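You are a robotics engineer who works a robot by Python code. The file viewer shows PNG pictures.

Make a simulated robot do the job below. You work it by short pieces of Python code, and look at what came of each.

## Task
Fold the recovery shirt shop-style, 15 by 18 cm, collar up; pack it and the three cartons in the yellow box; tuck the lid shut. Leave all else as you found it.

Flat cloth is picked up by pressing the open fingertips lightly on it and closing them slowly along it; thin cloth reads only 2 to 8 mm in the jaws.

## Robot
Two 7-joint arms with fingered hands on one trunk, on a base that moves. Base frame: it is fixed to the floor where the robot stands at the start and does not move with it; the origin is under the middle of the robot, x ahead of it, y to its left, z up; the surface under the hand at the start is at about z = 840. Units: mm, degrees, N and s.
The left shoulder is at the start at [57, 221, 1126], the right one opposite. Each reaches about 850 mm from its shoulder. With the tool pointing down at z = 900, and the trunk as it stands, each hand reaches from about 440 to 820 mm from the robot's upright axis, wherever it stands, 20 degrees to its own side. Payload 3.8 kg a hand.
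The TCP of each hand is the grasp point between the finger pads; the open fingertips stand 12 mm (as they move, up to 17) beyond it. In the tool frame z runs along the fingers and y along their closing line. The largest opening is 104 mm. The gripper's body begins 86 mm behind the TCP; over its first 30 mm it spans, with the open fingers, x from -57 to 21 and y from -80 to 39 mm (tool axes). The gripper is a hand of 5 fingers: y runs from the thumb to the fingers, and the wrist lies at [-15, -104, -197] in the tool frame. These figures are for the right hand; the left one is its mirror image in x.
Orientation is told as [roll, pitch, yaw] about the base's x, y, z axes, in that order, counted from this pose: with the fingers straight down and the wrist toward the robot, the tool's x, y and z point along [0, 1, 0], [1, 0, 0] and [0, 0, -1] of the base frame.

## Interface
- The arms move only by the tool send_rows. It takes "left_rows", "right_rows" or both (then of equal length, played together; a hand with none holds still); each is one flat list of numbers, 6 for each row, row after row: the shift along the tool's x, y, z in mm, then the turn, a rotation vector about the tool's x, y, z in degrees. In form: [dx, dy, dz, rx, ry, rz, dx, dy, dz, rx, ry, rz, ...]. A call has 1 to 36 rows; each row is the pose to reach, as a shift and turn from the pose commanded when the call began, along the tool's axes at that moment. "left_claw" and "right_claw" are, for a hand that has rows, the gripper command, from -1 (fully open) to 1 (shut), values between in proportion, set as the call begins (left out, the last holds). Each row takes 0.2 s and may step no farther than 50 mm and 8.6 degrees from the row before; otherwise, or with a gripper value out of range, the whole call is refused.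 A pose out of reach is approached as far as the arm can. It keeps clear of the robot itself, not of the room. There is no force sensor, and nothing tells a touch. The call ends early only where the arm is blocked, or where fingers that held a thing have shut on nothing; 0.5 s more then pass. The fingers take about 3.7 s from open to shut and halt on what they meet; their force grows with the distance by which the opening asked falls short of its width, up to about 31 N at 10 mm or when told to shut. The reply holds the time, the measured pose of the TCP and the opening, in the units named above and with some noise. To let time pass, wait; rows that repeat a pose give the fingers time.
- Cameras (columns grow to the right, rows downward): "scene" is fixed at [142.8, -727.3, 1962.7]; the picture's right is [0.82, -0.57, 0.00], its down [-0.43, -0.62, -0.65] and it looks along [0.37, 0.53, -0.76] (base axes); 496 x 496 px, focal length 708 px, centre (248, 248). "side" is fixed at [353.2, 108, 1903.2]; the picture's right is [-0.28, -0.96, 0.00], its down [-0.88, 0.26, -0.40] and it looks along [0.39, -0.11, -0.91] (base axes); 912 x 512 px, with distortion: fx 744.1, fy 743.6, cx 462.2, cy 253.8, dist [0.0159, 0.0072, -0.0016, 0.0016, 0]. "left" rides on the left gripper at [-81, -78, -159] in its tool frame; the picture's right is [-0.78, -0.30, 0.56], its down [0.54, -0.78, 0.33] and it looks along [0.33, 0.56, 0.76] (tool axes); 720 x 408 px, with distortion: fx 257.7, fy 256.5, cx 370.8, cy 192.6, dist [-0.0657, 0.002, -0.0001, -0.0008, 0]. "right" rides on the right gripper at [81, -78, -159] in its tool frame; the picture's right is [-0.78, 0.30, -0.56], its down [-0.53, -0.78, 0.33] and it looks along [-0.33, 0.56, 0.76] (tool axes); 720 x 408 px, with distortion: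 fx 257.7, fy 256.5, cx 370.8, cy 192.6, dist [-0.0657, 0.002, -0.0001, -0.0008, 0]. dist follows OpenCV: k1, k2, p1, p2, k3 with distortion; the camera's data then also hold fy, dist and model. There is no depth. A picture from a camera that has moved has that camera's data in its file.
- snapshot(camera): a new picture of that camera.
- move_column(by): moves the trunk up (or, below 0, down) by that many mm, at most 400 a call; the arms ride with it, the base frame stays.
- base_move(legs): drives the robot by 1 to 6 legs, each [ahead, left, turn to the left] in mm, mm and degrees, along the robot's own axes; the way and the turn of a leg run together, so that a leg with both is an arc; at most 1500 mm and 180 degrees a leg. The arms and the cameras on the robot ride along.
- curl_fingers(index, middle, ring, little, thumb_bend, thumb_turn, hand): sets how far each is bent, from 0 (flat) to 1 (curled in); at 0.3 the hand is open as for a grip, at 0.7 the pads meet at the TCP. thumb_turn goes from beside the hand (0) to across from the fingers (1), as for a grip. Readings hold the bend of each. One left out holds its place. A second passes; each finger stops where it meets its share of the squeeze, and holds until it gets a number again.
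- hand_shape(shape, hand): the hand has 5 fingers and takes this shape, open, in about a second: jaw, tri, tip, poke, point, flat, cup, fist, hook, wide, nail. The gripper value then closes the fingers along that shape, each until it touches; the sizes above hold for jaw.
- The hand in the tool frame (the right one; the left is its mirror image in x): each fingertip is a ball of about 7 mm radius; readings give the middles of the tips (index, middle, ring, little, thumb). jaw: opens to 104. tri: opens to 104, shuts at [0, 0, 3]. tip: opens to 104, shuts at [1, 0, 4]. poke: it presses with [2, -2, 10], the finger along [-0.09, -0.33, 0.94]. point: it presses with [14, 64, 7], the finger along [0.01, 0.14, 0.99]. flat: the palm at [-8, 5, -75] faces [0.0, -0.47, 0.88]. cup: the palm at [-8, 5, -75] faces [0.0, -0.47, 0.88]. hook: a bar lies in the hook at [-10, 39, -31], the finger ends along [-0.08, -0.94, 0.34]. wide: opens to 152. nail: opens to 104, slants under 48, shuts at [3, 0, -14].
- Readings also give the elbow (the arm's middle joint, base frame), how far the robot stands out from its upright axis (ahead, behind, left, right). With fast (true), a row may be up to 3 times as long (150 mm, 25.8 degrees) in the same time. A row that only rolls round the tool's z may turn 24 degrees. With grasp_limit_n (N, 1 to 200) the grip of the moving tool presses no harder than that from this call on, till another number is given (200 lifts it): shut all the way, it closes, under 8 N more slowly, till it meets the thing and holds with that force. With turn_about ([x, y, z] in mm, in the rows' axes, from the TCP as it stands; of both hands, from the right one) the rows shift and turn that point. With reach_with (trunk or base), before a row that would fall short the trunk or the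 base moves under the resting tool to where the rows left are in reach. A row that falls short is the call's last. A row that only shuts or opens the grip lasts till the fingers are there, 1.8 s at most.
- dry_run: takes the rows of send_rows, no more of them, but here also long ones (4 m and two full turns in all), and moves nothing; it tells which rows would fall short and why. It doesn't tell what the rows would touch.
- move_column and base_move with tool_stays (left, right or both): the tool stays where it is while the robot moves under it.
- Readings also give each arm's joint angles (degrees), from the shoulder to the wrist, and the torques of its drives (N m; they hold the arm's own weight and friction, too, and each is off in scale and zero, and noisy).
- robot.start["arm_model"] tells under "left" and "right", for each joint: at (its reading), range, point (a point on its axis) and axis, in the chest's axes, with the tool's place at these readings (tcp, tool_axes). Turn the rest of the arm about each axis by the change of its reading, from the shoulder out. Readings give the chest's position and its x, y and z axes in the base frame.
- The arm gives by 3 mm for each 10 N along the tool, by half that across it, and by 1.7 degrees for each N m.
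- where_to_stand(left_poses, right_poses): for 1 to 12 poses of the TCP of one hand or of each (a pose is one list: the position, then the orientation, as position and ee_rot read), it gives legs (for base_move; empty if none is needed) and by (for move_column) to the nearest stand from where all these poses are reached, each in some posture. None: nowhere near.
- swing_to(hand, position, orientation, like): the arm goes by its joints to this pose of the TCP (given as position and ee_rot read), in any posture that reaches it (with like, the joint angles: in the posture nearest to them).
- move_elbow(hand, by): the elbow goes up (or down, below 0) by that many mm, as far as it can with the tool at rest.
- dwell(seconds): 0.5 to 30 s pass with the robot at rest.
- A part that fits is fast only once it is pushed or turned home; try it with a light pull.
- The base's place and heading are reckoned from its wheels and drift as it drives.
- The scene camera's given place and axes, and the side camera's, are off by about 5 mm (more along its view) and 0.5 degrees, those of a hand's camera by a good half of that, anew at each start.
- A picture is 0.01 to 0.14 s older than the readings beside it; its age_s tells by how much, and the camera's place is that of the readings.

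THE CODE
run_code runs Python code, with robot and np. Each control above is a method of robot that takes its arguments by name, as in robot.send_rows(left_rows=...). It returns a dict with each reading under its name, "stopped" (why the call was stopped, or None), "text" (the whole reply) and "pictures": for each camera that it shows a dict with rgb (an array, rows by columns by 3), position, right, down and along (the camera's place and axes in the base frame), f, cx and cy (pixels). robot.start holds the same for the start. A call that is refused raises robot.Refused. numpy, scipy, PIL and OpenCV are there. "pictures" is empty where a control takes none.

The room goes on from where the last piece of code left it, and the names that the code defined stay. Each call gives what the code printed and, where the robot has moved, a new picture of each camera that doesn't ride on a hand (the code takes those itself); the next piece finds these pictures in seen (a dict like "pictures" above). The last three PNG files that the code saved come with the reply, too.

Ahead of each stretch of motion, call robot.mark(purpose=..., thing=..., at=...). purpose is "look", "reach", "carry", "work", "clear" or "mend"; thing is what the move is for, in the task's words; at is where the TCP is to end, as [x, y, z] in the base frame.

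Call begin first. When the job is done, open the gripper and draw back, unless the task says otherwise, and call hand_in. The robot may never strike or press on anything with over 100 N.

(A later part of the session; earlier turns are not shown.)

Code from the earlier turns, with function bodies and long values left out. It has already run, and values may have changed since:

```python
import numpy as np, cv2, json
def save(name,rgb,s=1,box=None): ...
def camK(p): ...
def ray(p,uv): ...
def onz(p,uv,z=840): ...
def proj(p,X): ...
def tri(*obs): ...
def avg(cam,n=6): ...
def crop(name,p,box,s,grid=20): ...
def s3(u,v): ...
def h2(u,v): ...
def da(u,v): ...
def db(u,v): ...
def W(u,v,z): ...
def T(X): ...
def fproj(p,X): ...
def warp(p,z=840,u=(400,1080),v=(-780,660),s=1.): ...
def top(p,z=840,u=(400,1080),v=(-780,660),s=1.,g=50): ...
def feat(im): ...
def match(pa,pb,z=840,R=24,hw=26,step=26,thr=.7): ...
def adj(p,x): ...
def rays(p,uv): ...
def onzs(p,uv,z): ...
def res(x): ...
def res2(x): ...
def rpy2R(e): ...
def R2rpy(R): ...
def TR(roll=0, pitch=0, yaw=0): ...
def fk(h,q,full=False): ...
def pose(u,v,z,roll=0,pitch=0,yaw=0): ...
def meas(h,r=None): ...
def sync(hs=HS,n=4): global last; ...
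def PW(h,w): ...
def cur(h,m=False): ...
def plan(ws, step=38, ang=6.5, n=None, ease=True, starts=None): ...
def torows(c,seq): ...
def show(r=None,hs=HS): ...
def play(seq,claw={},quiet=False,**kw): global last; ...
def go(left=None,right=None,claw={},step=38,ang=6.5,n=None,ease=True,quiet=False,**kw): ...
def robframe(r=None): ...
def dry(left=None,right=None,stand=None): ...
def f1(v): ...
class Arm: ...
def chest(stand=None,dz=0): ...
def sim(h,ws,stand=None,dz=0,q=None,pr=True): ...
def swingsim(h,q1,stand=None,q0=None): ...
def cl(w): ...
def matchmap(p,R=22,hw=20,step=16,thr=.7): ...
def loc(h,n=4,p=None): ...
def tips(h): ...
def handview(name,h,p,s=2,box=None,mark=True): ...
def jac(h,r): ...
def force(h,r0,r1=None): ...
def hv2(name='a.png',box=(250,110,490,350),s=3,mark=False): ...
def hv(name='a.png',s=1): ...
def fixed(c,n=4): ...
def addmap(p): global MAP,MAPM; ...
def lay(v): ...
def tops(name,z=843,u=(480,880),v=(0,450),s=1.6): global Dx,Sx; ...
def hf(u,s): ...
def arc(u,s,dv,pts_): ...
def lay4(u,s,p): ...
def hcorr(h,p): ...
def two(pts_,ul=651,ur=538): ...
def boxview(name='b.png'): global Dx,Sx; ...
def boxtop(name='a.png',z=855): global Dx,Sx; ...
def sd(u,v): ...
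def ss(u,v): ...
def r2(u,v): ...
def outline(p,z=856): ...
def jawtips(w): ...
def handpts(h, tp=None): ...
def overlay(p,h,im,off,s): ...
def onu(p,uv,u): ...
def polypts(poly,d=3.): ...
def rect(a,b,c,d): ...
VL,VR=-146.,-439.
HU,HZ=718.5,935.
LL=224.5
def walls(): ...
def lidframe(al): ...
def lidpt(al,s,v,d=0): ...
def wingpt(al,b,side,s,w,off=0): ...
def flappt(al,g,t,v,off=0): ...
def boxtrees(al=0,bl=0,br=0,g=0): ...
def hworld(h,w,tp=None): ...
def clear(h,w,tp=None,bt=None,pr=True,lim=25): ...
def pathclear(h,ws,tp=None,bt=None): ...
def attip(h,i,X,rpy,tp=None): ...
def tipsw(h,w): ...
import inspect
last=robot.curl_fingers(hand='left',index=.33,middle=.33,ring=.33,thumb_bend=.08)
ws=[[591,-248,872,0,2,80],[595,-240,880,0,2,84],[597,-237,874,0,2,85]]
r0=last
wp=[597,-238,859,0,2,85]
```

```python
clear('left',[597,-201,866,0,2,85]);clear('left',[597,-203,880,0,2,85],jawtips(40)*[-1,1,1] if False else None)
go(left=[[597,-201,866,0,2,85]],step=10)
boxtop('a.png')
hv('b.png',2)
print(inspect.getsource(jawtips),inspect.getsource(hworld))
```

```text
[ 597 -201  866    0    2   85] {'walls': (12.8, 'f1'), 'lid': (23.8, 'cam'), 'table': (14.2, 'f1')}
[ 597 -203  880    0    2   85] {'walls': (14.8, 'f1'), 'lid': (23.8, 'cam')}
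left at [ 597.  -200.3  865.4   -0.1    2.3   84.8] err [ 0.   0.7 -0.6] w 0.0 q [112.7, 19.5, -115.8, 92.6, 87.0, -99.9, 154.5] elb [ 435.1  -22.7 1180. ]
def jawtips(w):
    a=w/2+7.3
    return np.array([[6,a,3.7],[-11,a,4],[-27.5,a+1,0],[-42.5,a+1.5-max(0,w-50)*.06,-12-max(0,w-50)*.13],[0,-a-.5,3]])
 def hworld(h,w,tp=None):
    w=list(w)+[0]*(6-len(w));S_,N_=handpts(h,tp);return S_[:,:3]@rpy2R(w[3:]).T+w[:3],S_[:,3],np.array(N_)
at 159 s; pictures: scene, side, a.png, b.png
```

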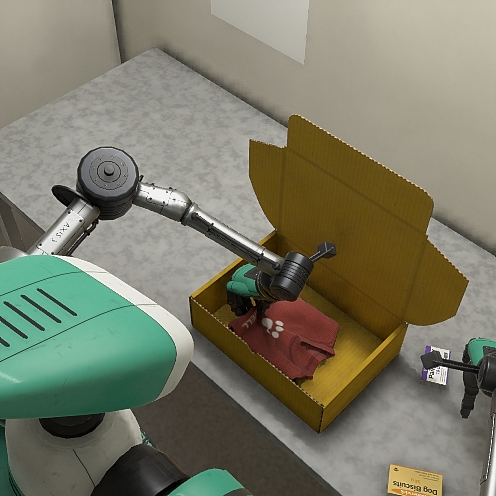

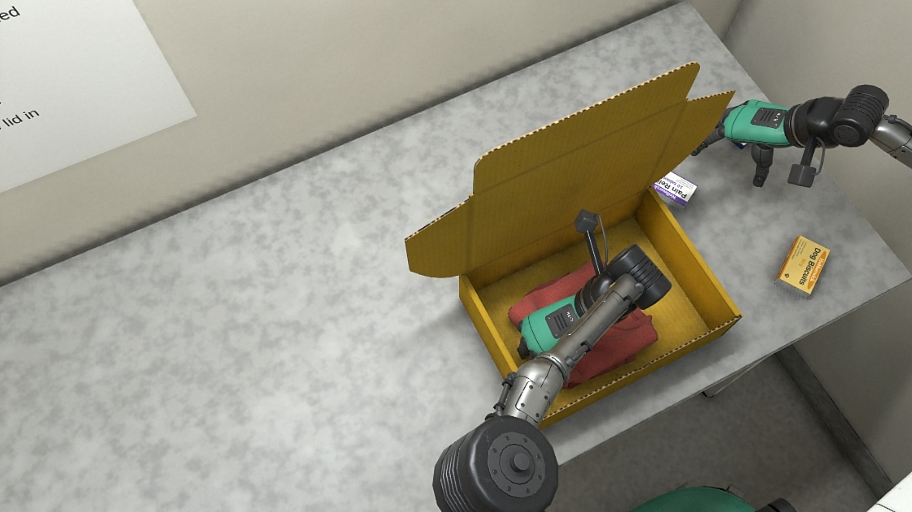

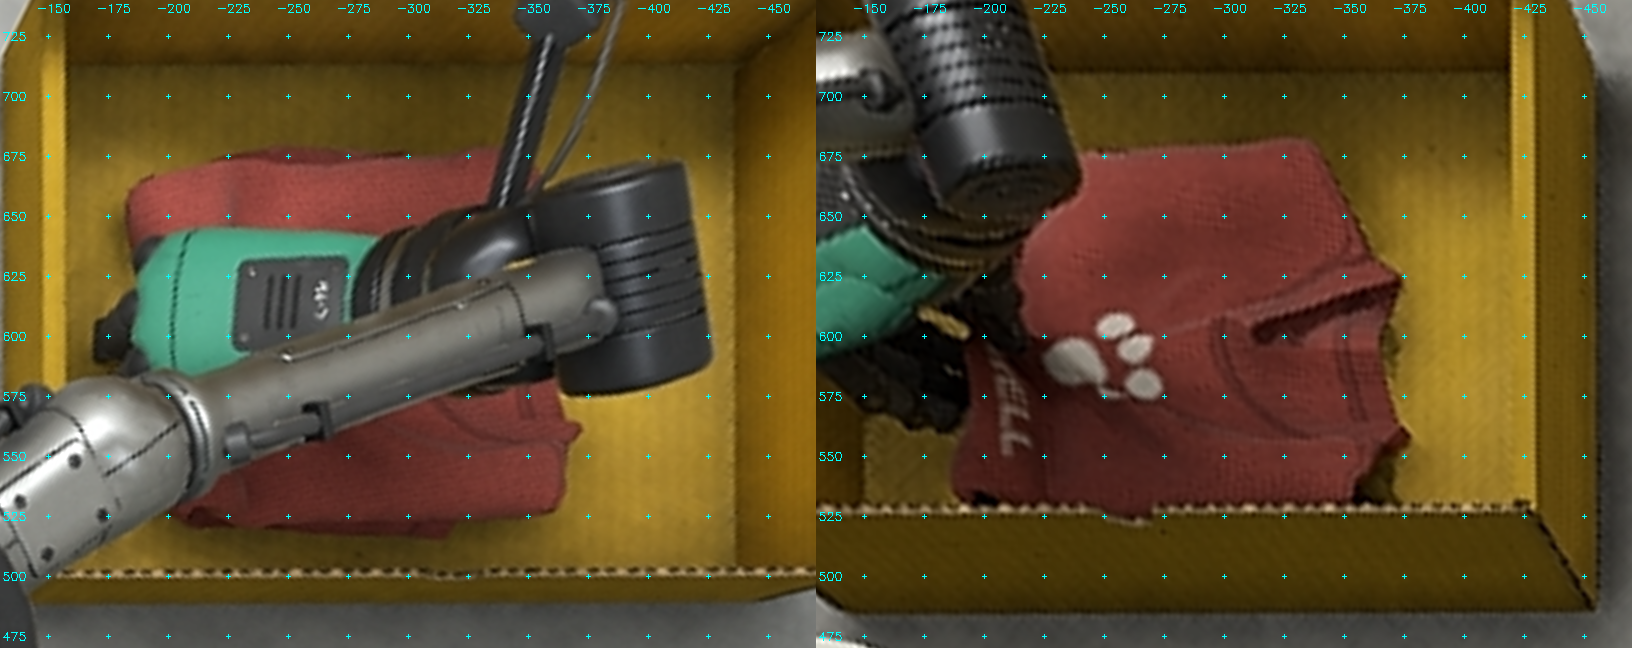

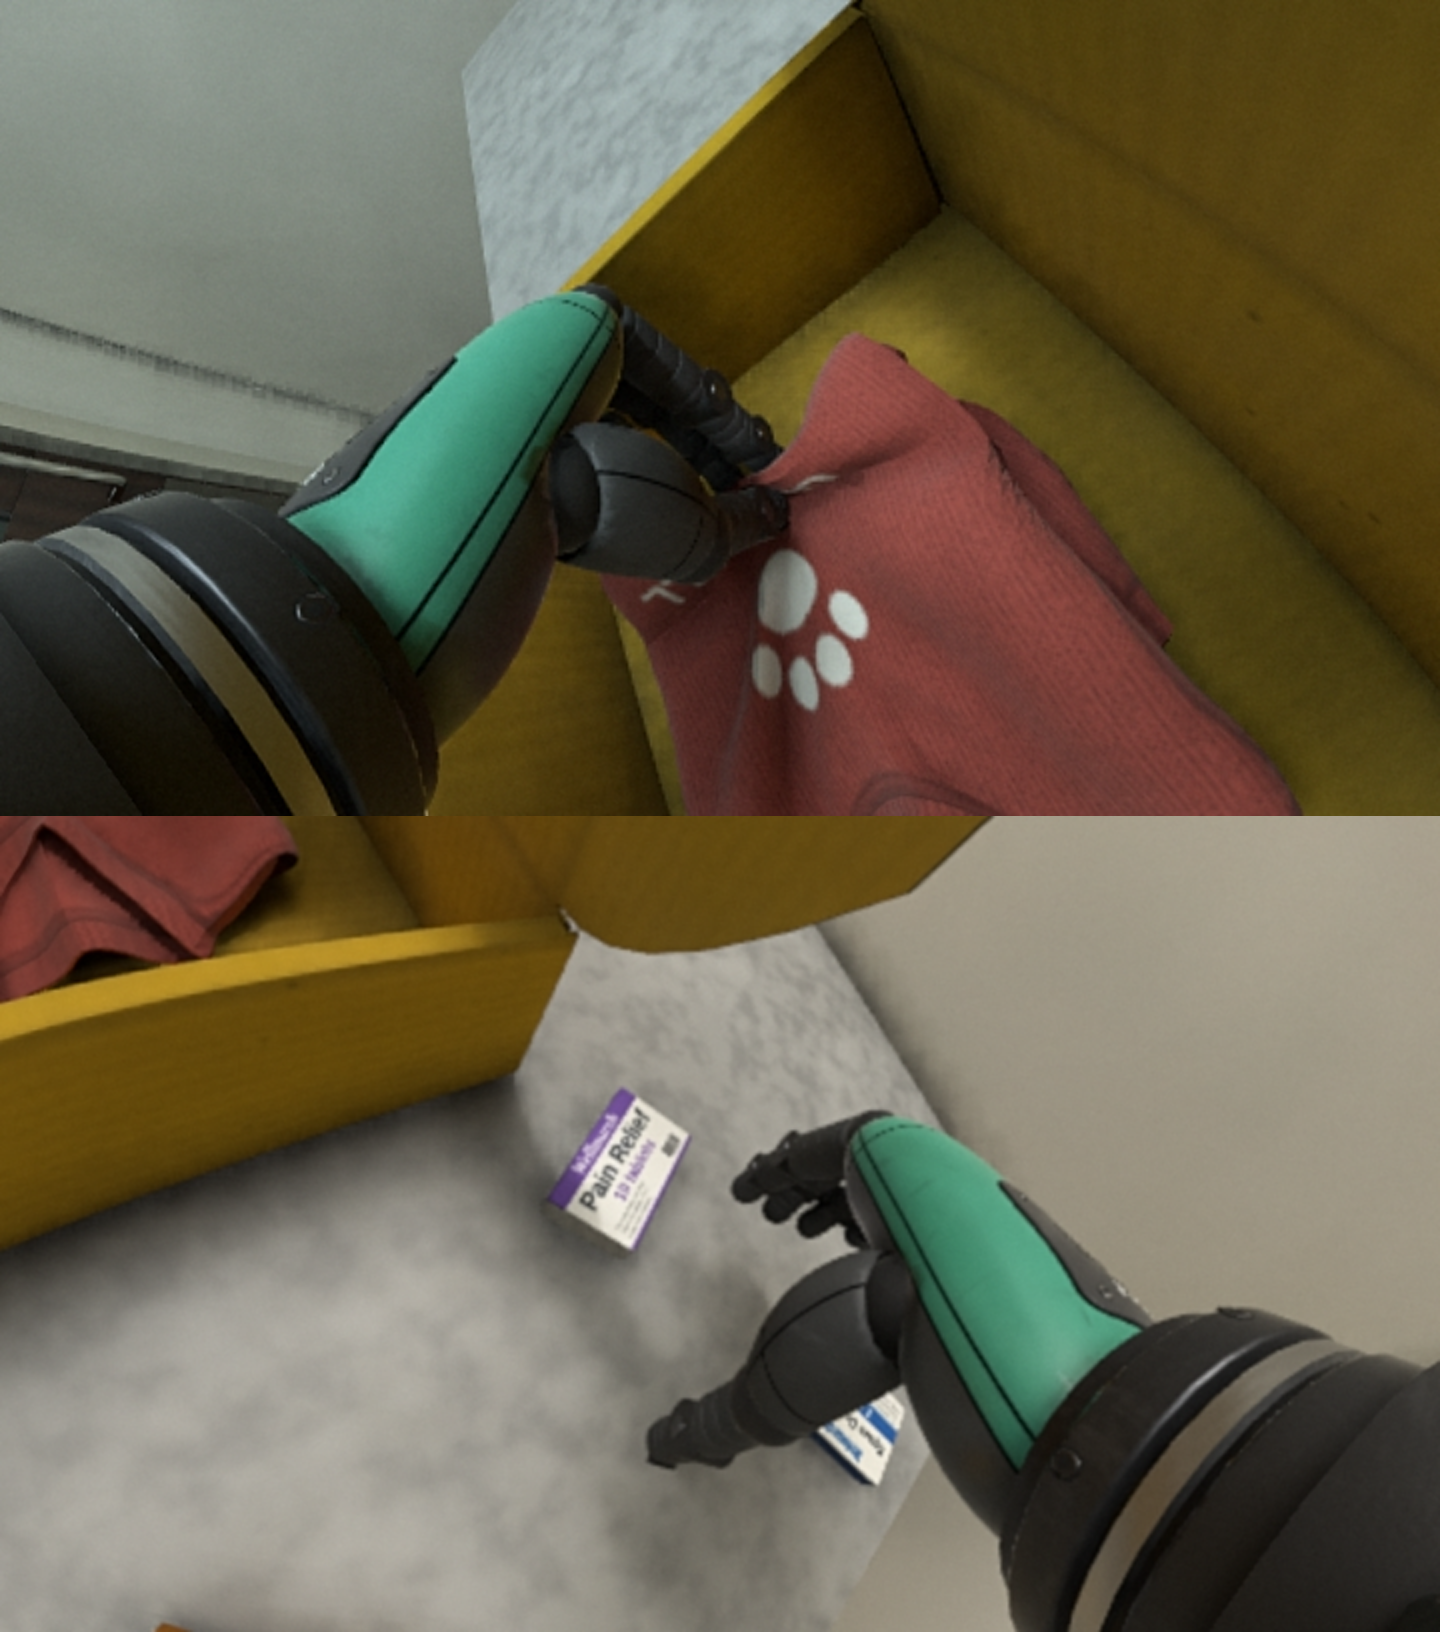

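```python
robot.mark(purpose='clear',thing='recovery shirt',at=list(map(float,W(597,-222,905))))
ws=[[597,-203,868,0,2,85],[597,-206,885,0,2,84],[597,-218,908,0,2,80]]
pathclear('left',ws,jawtips(36))
go(left=ws,claw={'left':cl(40)},n=9,grasp_limit_n=200)
boxtop('a.png')
hv('b.png',2)
```

```text
left {'walls': (0.3, 'f1', [597, -205, 876]), 'lid': (24.5, 'cam', [597, -205, 876]), 'table': (24.3, 'f1', [597, -205, 876])}
left at [ 597.2 -216.5  907.8    0.     2.1   80. ] err [ 0.2  1.5 -0.2] w 40.0 q [117.0, 18.4, -113.7, 93.5, 89.0, -102.1, 150.1] elb [ 432.   -29.5 1203.1]
at 161 s; pictures: scene, side, a.png, b.png
```

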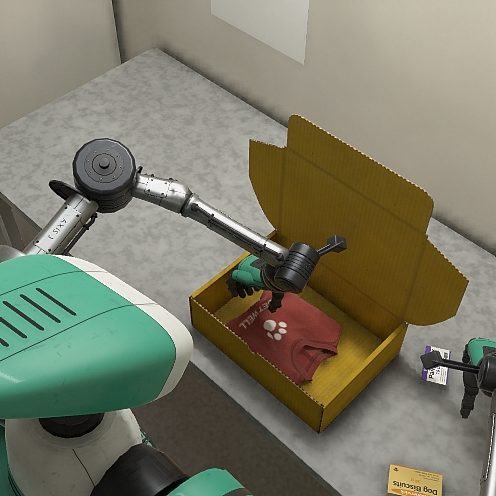

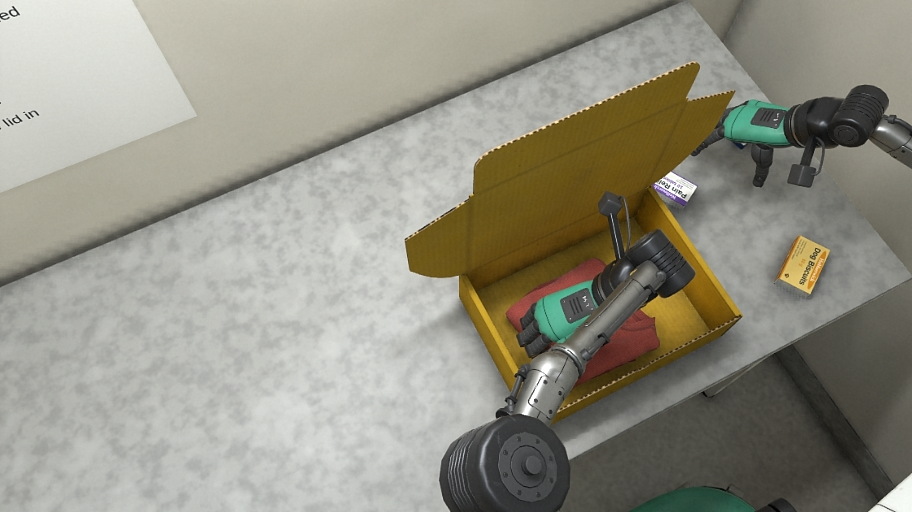

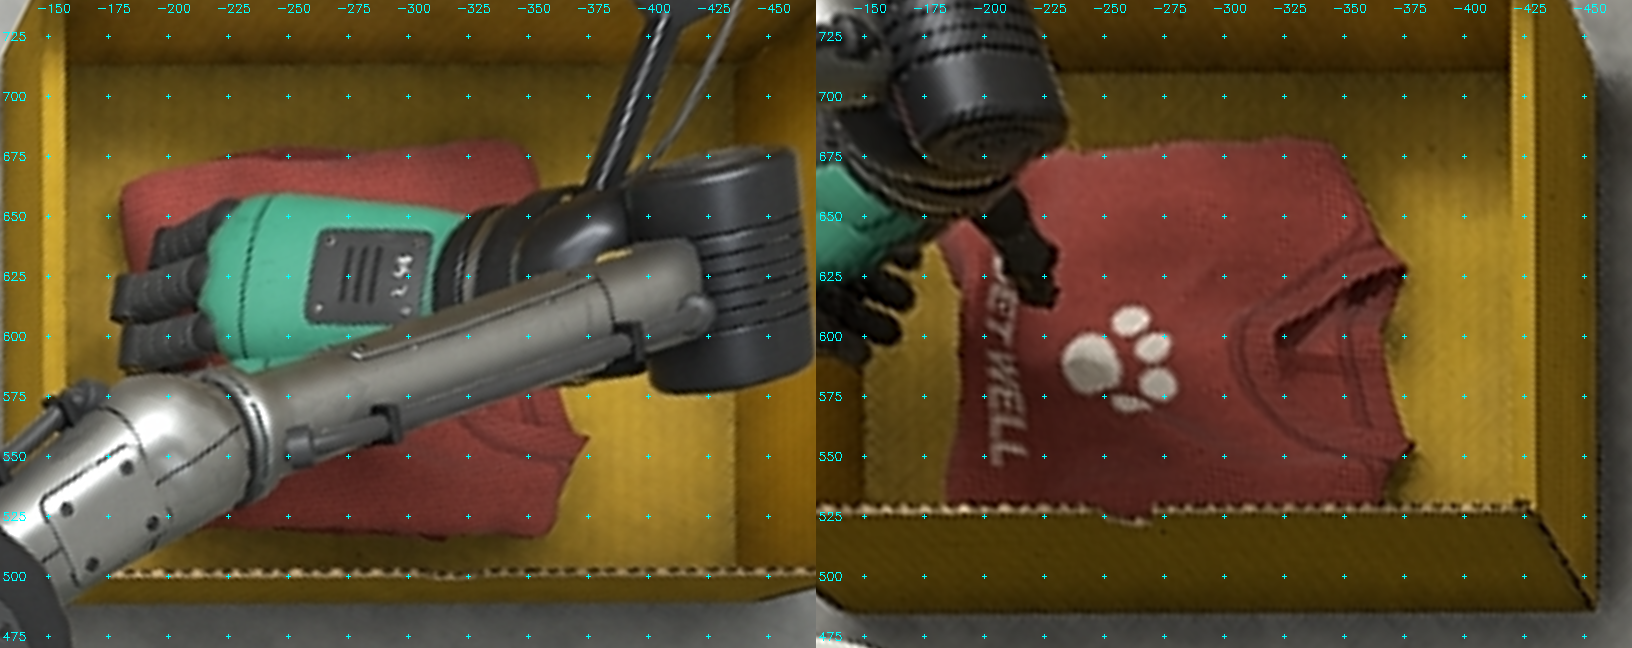

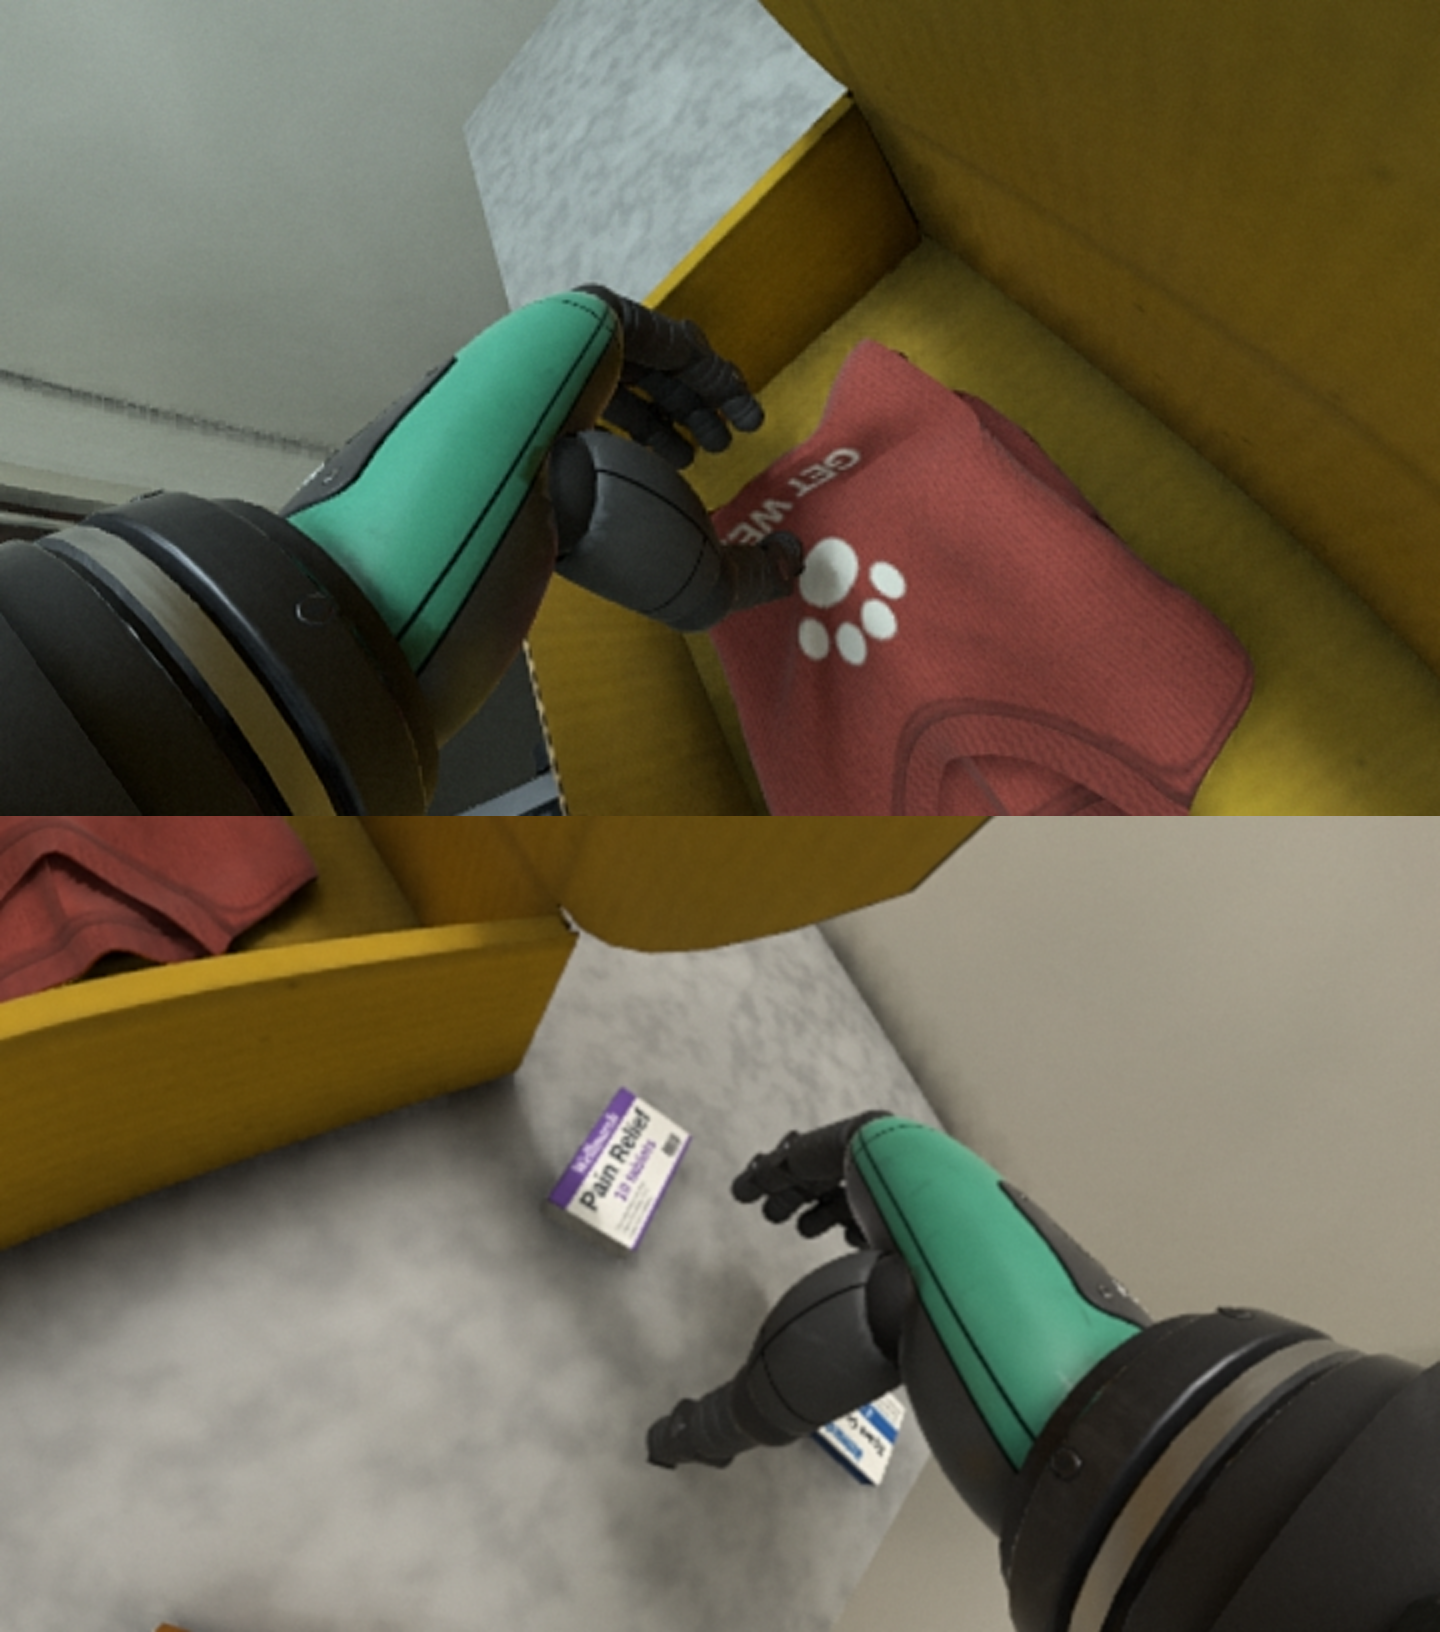

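```python
print(HU,HZ,VL,VR,LL,last['chest position'],last['trunk travel left (down, up)'],last['stands out'])
def wingpose(side,al,b,w0,s0,phi,back=0,lag=0,off=0):
    P=wingpt(al,b,side,np.array(float(s0)),np.array(float(w0)),off)
    bb=b-lag
    o=wingpt(al,bb,side,np.array(0.),np.array(0.))
    ew=wingpt(al,bb,side,np.array(0.),np.array(1.))-o;es=wingpt(al,bb,side,np.array(1.),np.array(0.))-o;ey=wingpt(al,bb,side,np.array(0.),np.array(0.),1)-o
    f=np.radians(phi);z=-(np.cos(f)*ew+np.sin(f)*es);R=np.c_[np.cross(ey,z),ey,z]
    return list(P-back*z)+list(R2rpy(R))
for phi in (20,35,50):
    print('phi',phi)
    ws=[wingpose(1,0,0,68,155,phi,50)]+[wingpose(1,al,b,68,155,phi) for al,b in [(0,0),(0,30),(0,60),(0,95),(15,95),(35,92)]]
    sim('left',ws,q=[60,50,-60,80,60,-40,0])
```

```text
718.5 935.0 -146.0 -439.0 224.5 [170.9, -289.8, 1134.0] [-207.0, 250.0] [690.0, 380.0, 360.0, 530.0]
phi 20
[ 718  -31 1107  -70    0    0] e0 m46(j6) [ 58  48 -12  75 104 -69  28] elb [ 325  118 1016] wr [ 619  156 1159]
[ 718  -78 1090  -70    0    0] e0 m48(j6) [ 53  43 -10  82  97 -67  33] elb [327  99 990] wr [ 619  109 1142]
[ 684  -87 1090  -70    0   30] e0 m25(j4) [ 30  54  -3 119  56 -49  88] elb [244 141 978] wr [ 503   22 1142]
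[ 660 -112 1090  -70    0   60] e0 m9(j4) [ 31  22 -10 135  -3 -83 104] elb [282   9 884] wr [ 447 -110 1142]
[ 651 -152 1090  -70    0   95] e0 m13(j2) [ 36 -10 -28 119 -65 -98 111] elb [ 307 -159  884] wr [ 475 -276 1142]
[ 613 -152 1067  -85    1   95] e0 m17(j4) [ 20  -4 -34 127 -74 -86 129] elb [ 235 -131  848] wr [ 429 -276 1071]
[ 574 -148 1023 -105    1   92] e0 m7(j7) [  6  10 -38 126 -90 -77 165] elb [163 -63 836] wr [ 395 -263  959]
phi 35
[ 718  -37 1119  -55    0    0] e0 m43(j6) [ 69  53 -25  77  98 -72  30] elb [ 332  129 1057] wr [ 619  130 1219]
[ 718  -78 1090  -55    0    0] e0 m46(j6) [ 62  49 -22  84  92 -69  34] elb [ 332  118 1030] wr [ 619   89 1190]
[ 684  -87 1090  -55    0   30] e0 m27(j4) [ 48  62 -19 117  59 -60  88] elb [ 268  159 1033] wr [ 514    5 1190]
[ 660 -112 1090  -55    0   60] e0 m14(j4) [ 55  47 -29 130  20 -97 120] elb [ 324  108 1000] wr [ 465 -121 1190]
[ 651 -152 1090  -55    0   95] e0 m7(j2) [  44  -16  -23  114  -64 -108   96] elb [ 336 -187  915] wr [ 495 -274 1190]
[ 613 -152 1067  -70    1   95] e0 m13(j2) [ 27 -10 -31 127 -69 -97 111] elb [ 266 -161  864] wr [ 436 -274 1122]
[ 574 -148 1023  -90    1   92] e0 m12(j4) [  5   2 -35 132 -81 -77 142] elb [ 155 -102  834] wr [ 384 -262 1009]
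phi 50
[ 718  -46 1128  -40    0    0] e0 m38(j6) [ 81  53 -36  79  89 -77  32] elb [ 344  127 1090] wr [ 619   89 1269]
[ 718  -78 1090  -40    0    0] e0 m42(j6) [ 73  52 -33  85  85 -73  35] elb [ 342  123 1065] wr [ 619   57 1230]
[ 684  -87 1090  -40    0   30] e0 m31(j4) [ 68  61 -35 113  59 -75  84] elb [ 303  152 1068] wr [ 530  -23 1230]
[ 660 -112 1090  -40    0   60] e0 m16(j6) [ 90  56 -62 122  44 -99 126] elb [ 342  132 1113] wr [ 492 -136 1231]
[ 651 -152 1090  -40    0   95] e3 m0(j7) [ 131   30 -108  105   71 -111  172] elb [ 388   26 1260] wr [ 527 -271 1231]
[ 613 -152 1067  -55    1   95] e115 m0(j6) [ 107   36  -90  124   43 -115  172] elb [ 407   53 1162] wr [ 449 -274 1170]
[ 574 -148 1023  -75    1   92] e0 m9(j4) [ 10  -4 -35 135 -72 -87 121] elb [ 183 -131  838] wr [ 387 -261 1061]
at 161 s; pictures: none, as the robot has not moved
```

```python
print('pain');
for w in ([649,-391,857,-7,0,0],[649,-391,857,-7,-5,0],[649,-381,855,0,0,0],[649,-381,855,-3,-5,0],[649,-381,855,-3,-5,6]): clear('right',w,jawtips(80))
print('dress')
for w in ([553,-395,857,-10,0,0],[553,-385,855,-4,0,0],[553,-385,855,-4,5,0]): clear('right',w,jawtips(78))
sim('right',[[775,-693,900,0,0,-30],[775,-693,853,0,0,-76]]);clear('right',[775,-693,853,0,0,-76],jawtips(88),lim=60)
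Rq,d=loc('right');
Dx=fixed('side',6);Sx=fixed('scene',6)
save('a.png',np.hstack([top(Rq,857,(680,790),(-575,-465),5,10),top(Dx,857,(680,790),(-575,-465),5,10),top(Sx,857,(680,790),(-575,-465),5,10)]))
```

```text
pain
[ 649 -391  857   -7    0    0] {'walls': (-1.2, 'f1'), 'lid': (18.5, 'f3'), 'wingR': (21.8, 'f3'), 'table': (5.6, 'f0')}
[ 649 -391  857   -7   -5    0] {'walls': (2.5, 'f1'), 'lid': (20.5, 'f3'), 'wingR': (23.4, 'f3'), 'table': (2.4, 'thumb')}
[ 649 -381  855    0    0    0] {'walls': (-1.2, 'f1'), 'lid': (23.2, 'f1'), 'table': (4.0, 'f1')}
[ 649 -381  855   -3   -5    0] {'walls': (2.6, 'f1'), 'lid': (22.9, 'f3'), 'table': (0.3, 'thumb')}
[ 649 -381  855   -3   -5    6] {'walls': (2.1, 'f1'), 'lid': (19.8, 'f3'), 'table': (0.3, 'thumb')}
dress
[ 553 -395  857  -10    0    0] {'walls': (-4.7, 'thumb'), 'table': (5.3, 'f0')}
[ 553 -385  855   -4    0    0] {'walls': (-4.8, 'thumb'), 'table': (3.9, 'f0')}
[ 553 -385  855   -4    5    0] {'walls': (-1.2, 'thumb'), 'table': (-0.1, 'f0')}
[ 775 -693  900    0    0  -30] e0 m39(j6) [ 75  46 -55  73  41 -76  50] elb [ 360 -732 1051] wr [ 676 -653 1099]
[ 775 -693  853    0    0  -76] e0 m21(j6) [ 76  27 -53  50  21 -94  87] elb [ 410 -650 1038] wr [ 734 -594 1052]
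[ 775 -693  853    0    0  -76] {'wingR': (29.1, 'wrist'), 'table': (2.0, 'f1')}
right n 147 res 0.21 cam shift [-1.  -1.4  2.1] rot [-0.42, -0.3, -0.03] tcp true-told [-0.2 -2.6  2.9]
at 161 s; pictures: a.png
```

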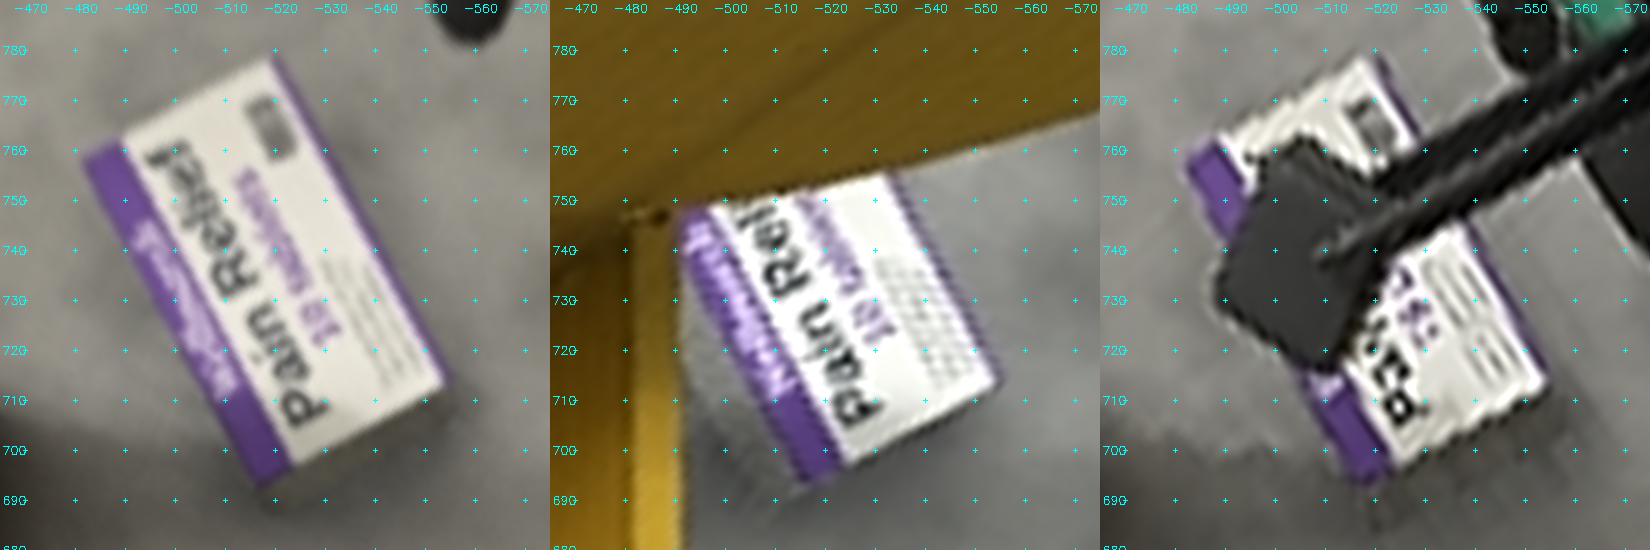

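```python
for w in ([591.5,-391,862,-8,0,0],[591.5,-391,862,0,0,0],[591.5,-391,910,-8,0,0],[591.5,-385,930,-8,0,0],[591.5,-381,858.5,0,0,0]): clear('right',w,jawtips(76));
clear('right',[591.5,-381,858.5,0,0,0],jawtips(90))
yl=np.radians(28.6);pk=[735.5-8*np.sin(yl)+1,-518+8*np.cos(yl)+1.5,855,0,0,28.6];print(pk)
wr=[[724,-560,888,0,0,28.6],[731,-520,880,0,0,28.6],pk]
pathclear('right',wr,jawtips(92));clear('right',pk,jawtips(92),lim=40)
pre=wingpose(1,0,0,68,155,25,55)
wl=[[592,-212,990,-3,0,62],[625,-90,1075,-35,0,28],pre]
pathclear('left',wl);sim('left',wl)
print(dry(left=wl,right=wr))
```

```text
[ 592 -391  862   -8    0    0] {'walls': (5.1, 'f3'), 'table': (10.5, 'f0')}
[ 592 -391  862    0    0    0] {'walls': (-3.6, 'palm'), 'table': (11.0, 'f1')}
[ 592 -391  910   -8    0    0] {'walls': (5.1, 'f3')}
[ 592 -385  930   -8    0    0] {'walls': (16.9, 'f3')}
[ 592 -381  858    0    0    0] {'walls': (6.0, 'palm'), 'table': (7.5, 'f1')}
[ 592 -381  858    0    0    0] {'walls': (6.0, 'palm'), 'table': (7.5, 'f1')}
[np.float64(732.6704651364752), np.float64(-509.47613619657614), 855, 0, 0, 28.6]
right {'wingR': (6.5, 'palm', [731, -518, 878]), 'table': (4.0, 'f1', [733, -509, 855])}
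[ 733 -509  855    0    0   29] {'walls': (36.7, 'palm'), 'wingR': (13.4, 'palm'), 'table': (4.0, 'f1')}
left {'walls': (19.2, 'f1', [596, -218, 922]), 'wingL': (9.2, 'f0', [683, -43, 1105])}
[ 592 -212  990   -3    0   62] e0 m15(j6) [ 129   25 -112  105   86 -100  136] elb [ 402    2 1255] wr [ 525 -296 1185]
[ 625  -90 1075  -35    0   28] e0 m20(j4) [ 95  77 -67 124  69 -67  90] elb [ 248  184 1132] wr [ 479  -32 1227]
[ 718  -28 1113  -65    0    0] e0 m48(j6) [ 64  54 -22  75 108 -67  28] elb [ 321  133 1044] wr [ 619  154 1182]
every row is in reach
left fingertips at the last pose, as now bent (base frame): [[744.0, 100.0, 1116.0], [743.0, 107.0, 1100.0], [741.0, 118.0, 1086.0], [740.0, 136.0, 1078.0], [690.0, 93.0, 1111.0]]
right fingertips at the last pose, as now bent (base frame): [[848.0, -330.0, 854.0], [858.0, -343.0, 854.0], [870.0, -356.0, 858.0], [877.0, -368.0, 874.0], [770.0, -400.0, 855.0]]
at 161 s; pictures: scene, side
```

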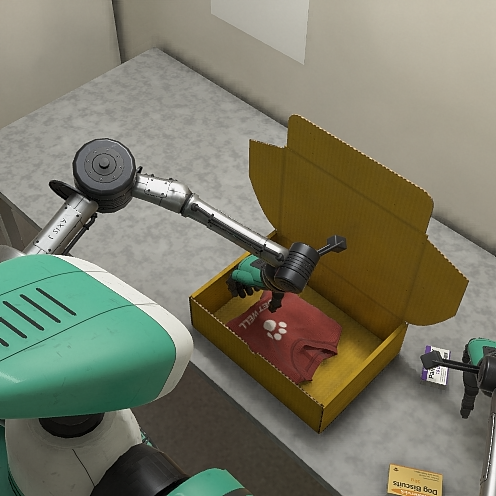

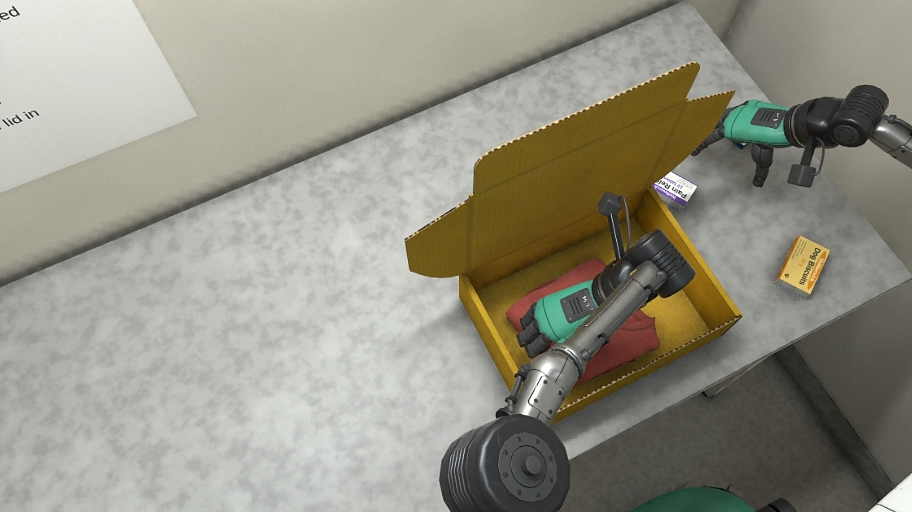

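```python
pre=wingpose(1,0,0,68,155,25,62)
wl=[[592,-214,985,-3,0,64],[612,-75,1070,-35,0,30],[672,-18,1106,-56,0,10],pre]
wr=[[720,-580,901,0,0,28.6],[740,-552,884,0,0,28.6],[740,-523,865,0,0,28.6],pk]
pathclear('left',wl);pathclear('right',wr,jawtips(92))
robot.mark(purpose='reach',thing='pain tablets carton',at=list(map(float,W(*pk[:3]))))
go(left=wl,right=wr,step=44,ang=7.5)
boxtop('a.png');outline(Dx)
hv('b.png',2)
```

```text
left {'walls': (19.3, 'f1', [596, -218, 922])}
right {'wingR': (13.4, 'palm', [733, -509, 855]), 'table': (4.0, 'f1', [733, -509, 855])}
left at [ 718.1  -20.  1115.8  -65.3   -0.1    0.2] err [-0.4  1.8 -0.4] w 40.0 q [115.6, 67.8, -103.1, 73.8, 155.7, -49.5, 7.5] elb [ 289.5  164.6 1160. ]
right at [ 732.2 -508.1  856.3   -0.     0.2   28.6] err [-0.5  1.4  1.3] w 90.9 q [75.2, 46.4, -67.3, 84.3, 69.3, -56.3, 6.6] elb [ 360.3 -730.1 1047.9]
minrect 165 x 188 ang 88.1 fill 0.88 u 516.5 681.5 v -372.0 -180.5
at 165 s; pictures: scene, side, a.png, b.png
```

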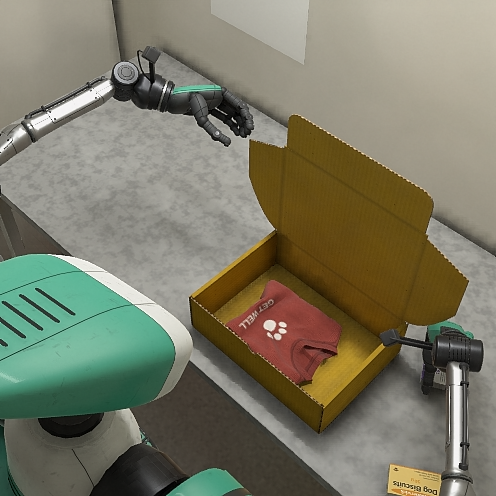

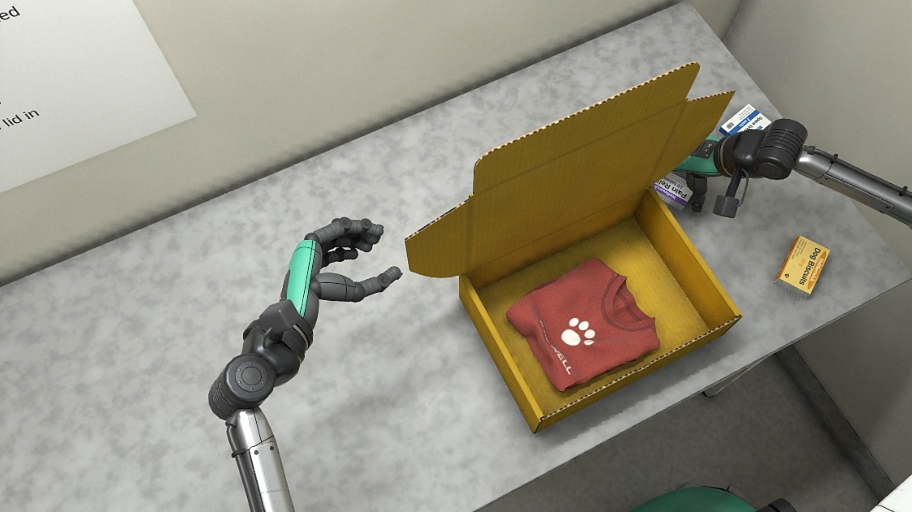

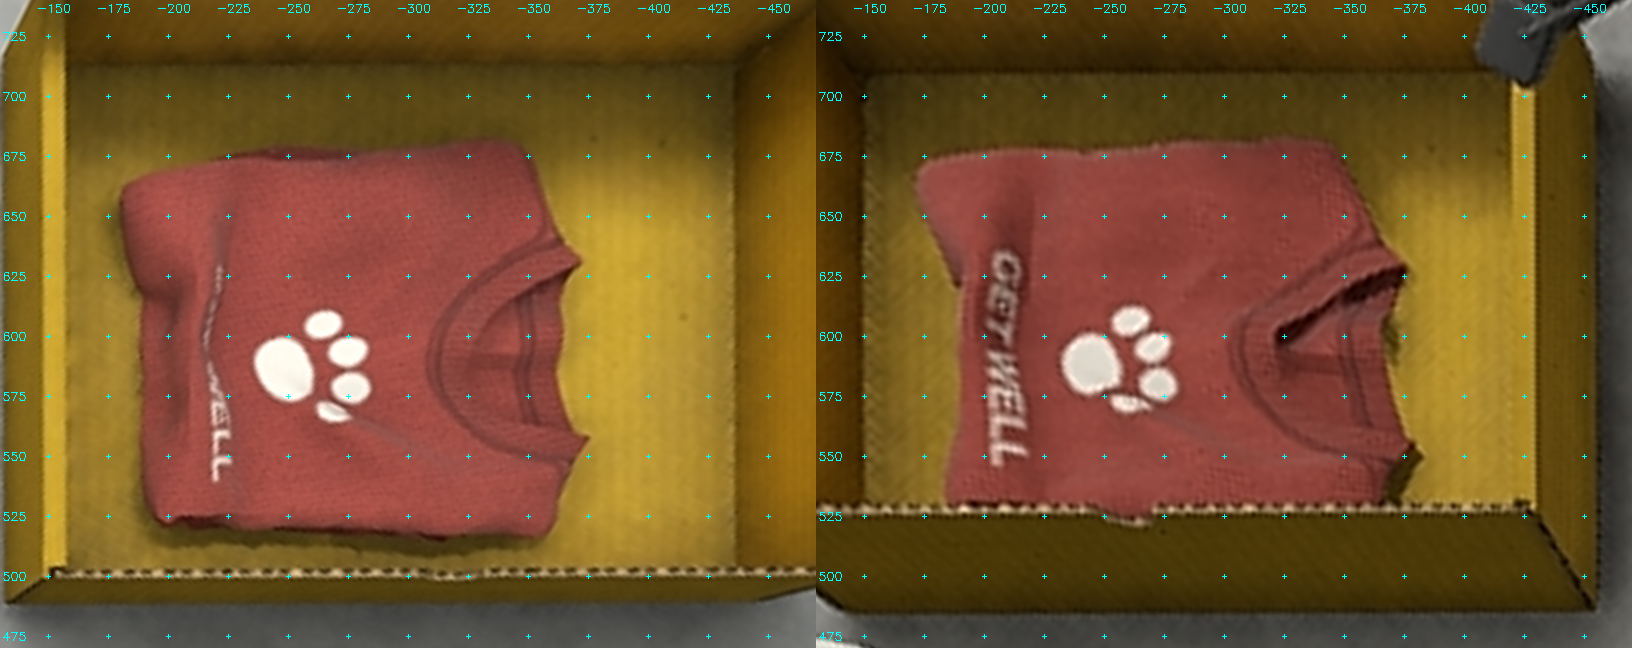

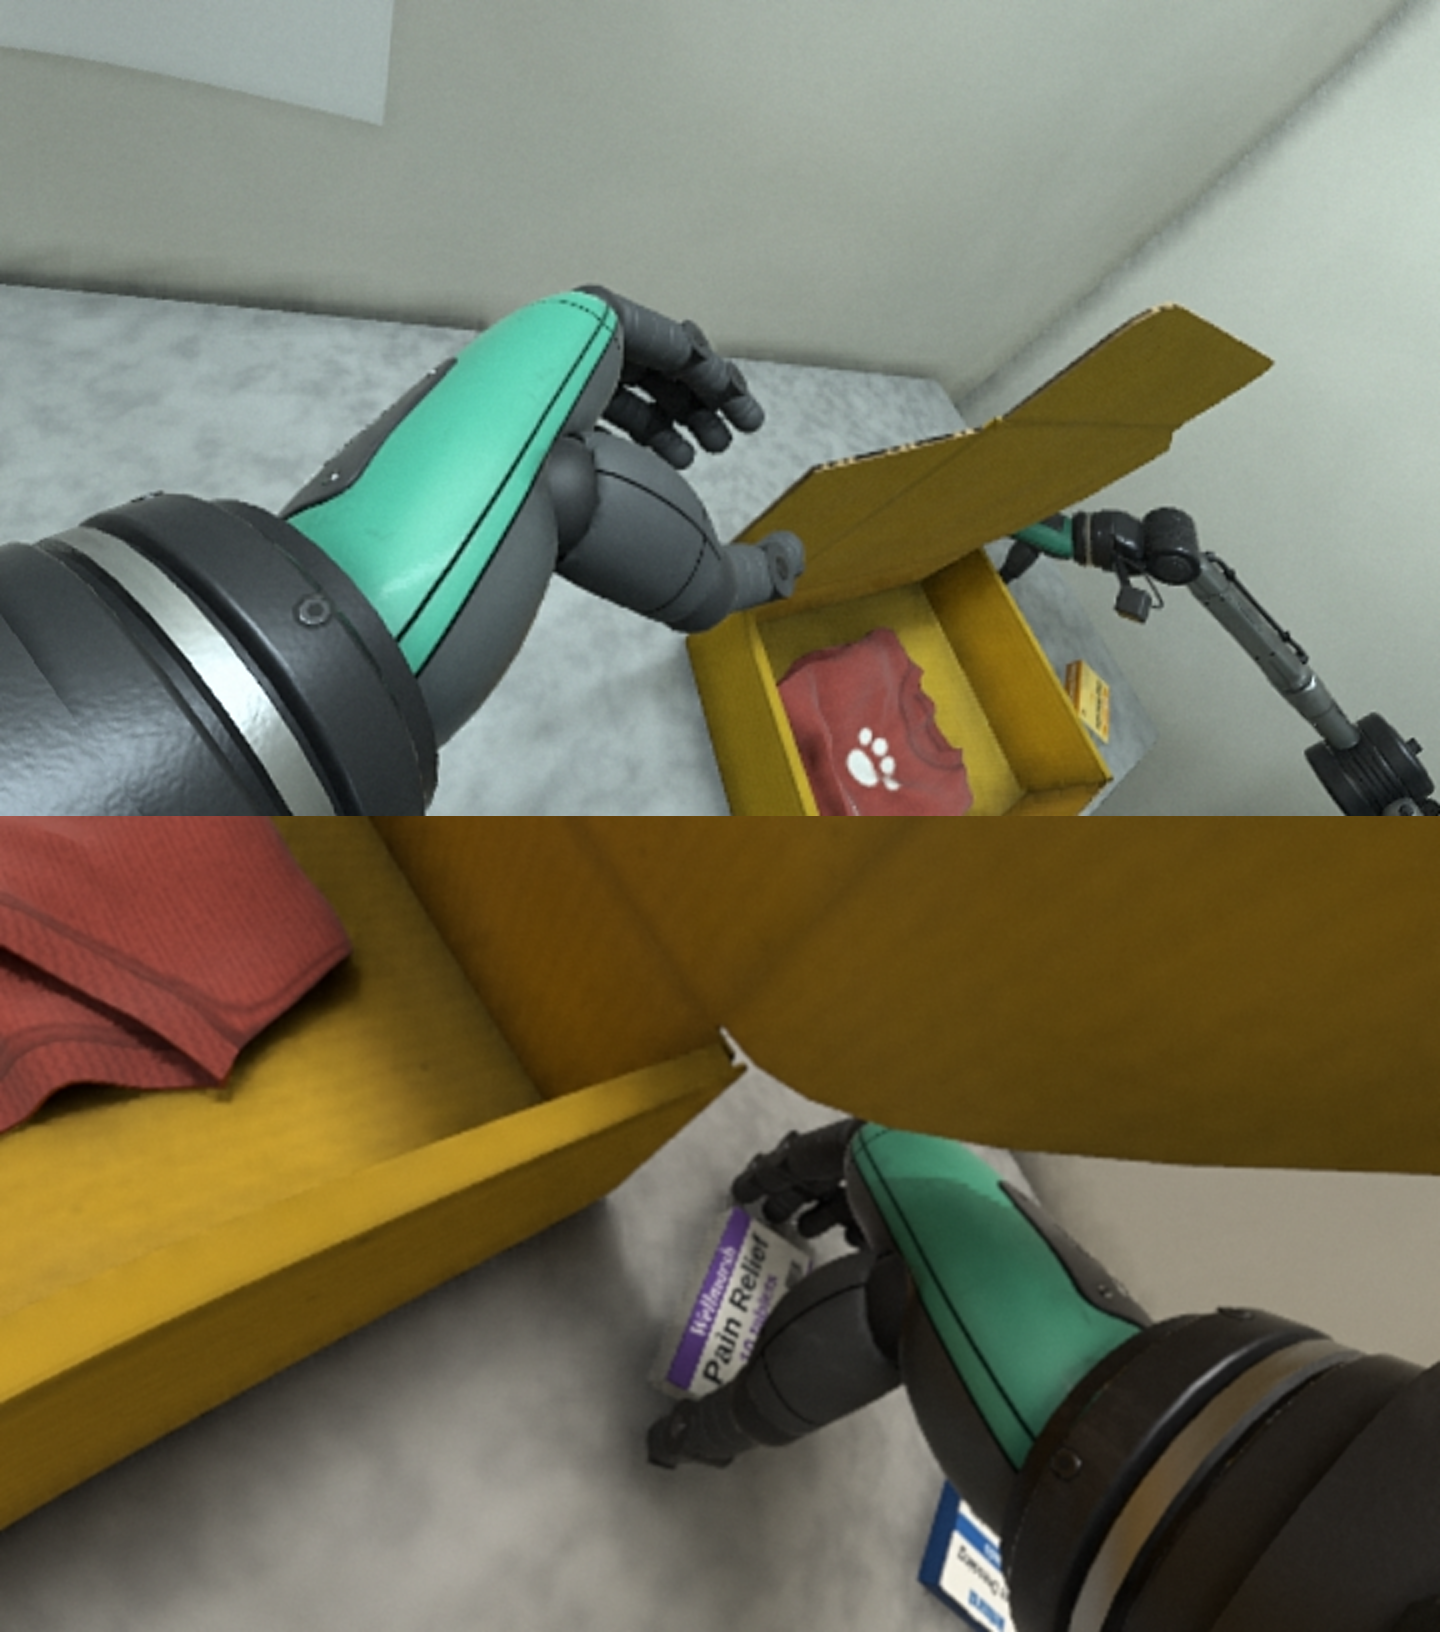

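```python
robot.mark(purpose='reach',thing='pain tablets carton',at=list(map(float,W(*pk[:3]))))
go(right=[pk],claw={'right':cl(50)},n=1,grasp_limit_n=10)
print(last['right_fingertips'])
hv2('b.png',box=(280,140,480,340),s=4)
```

```text
right at [ 732.6 -508.1  856.2   -0.     0.2   28.6] err [-0.1  1.4  1.2] w 69.8 q [75.2, 46.3, -67.3, 84.3, 69.3, -56.3, 6.6] elb [ 360.3 -730.1 1047.9]
[[6.1, 43.5, 4.4], [-11.4, 42.8, 4.0], [-28.1, 42.1, 0.3], [-42.3, 38.7, -10.9], [0.8, -43.0, 2.9]]
at 166 s; pictures: scene, side, b.png
```

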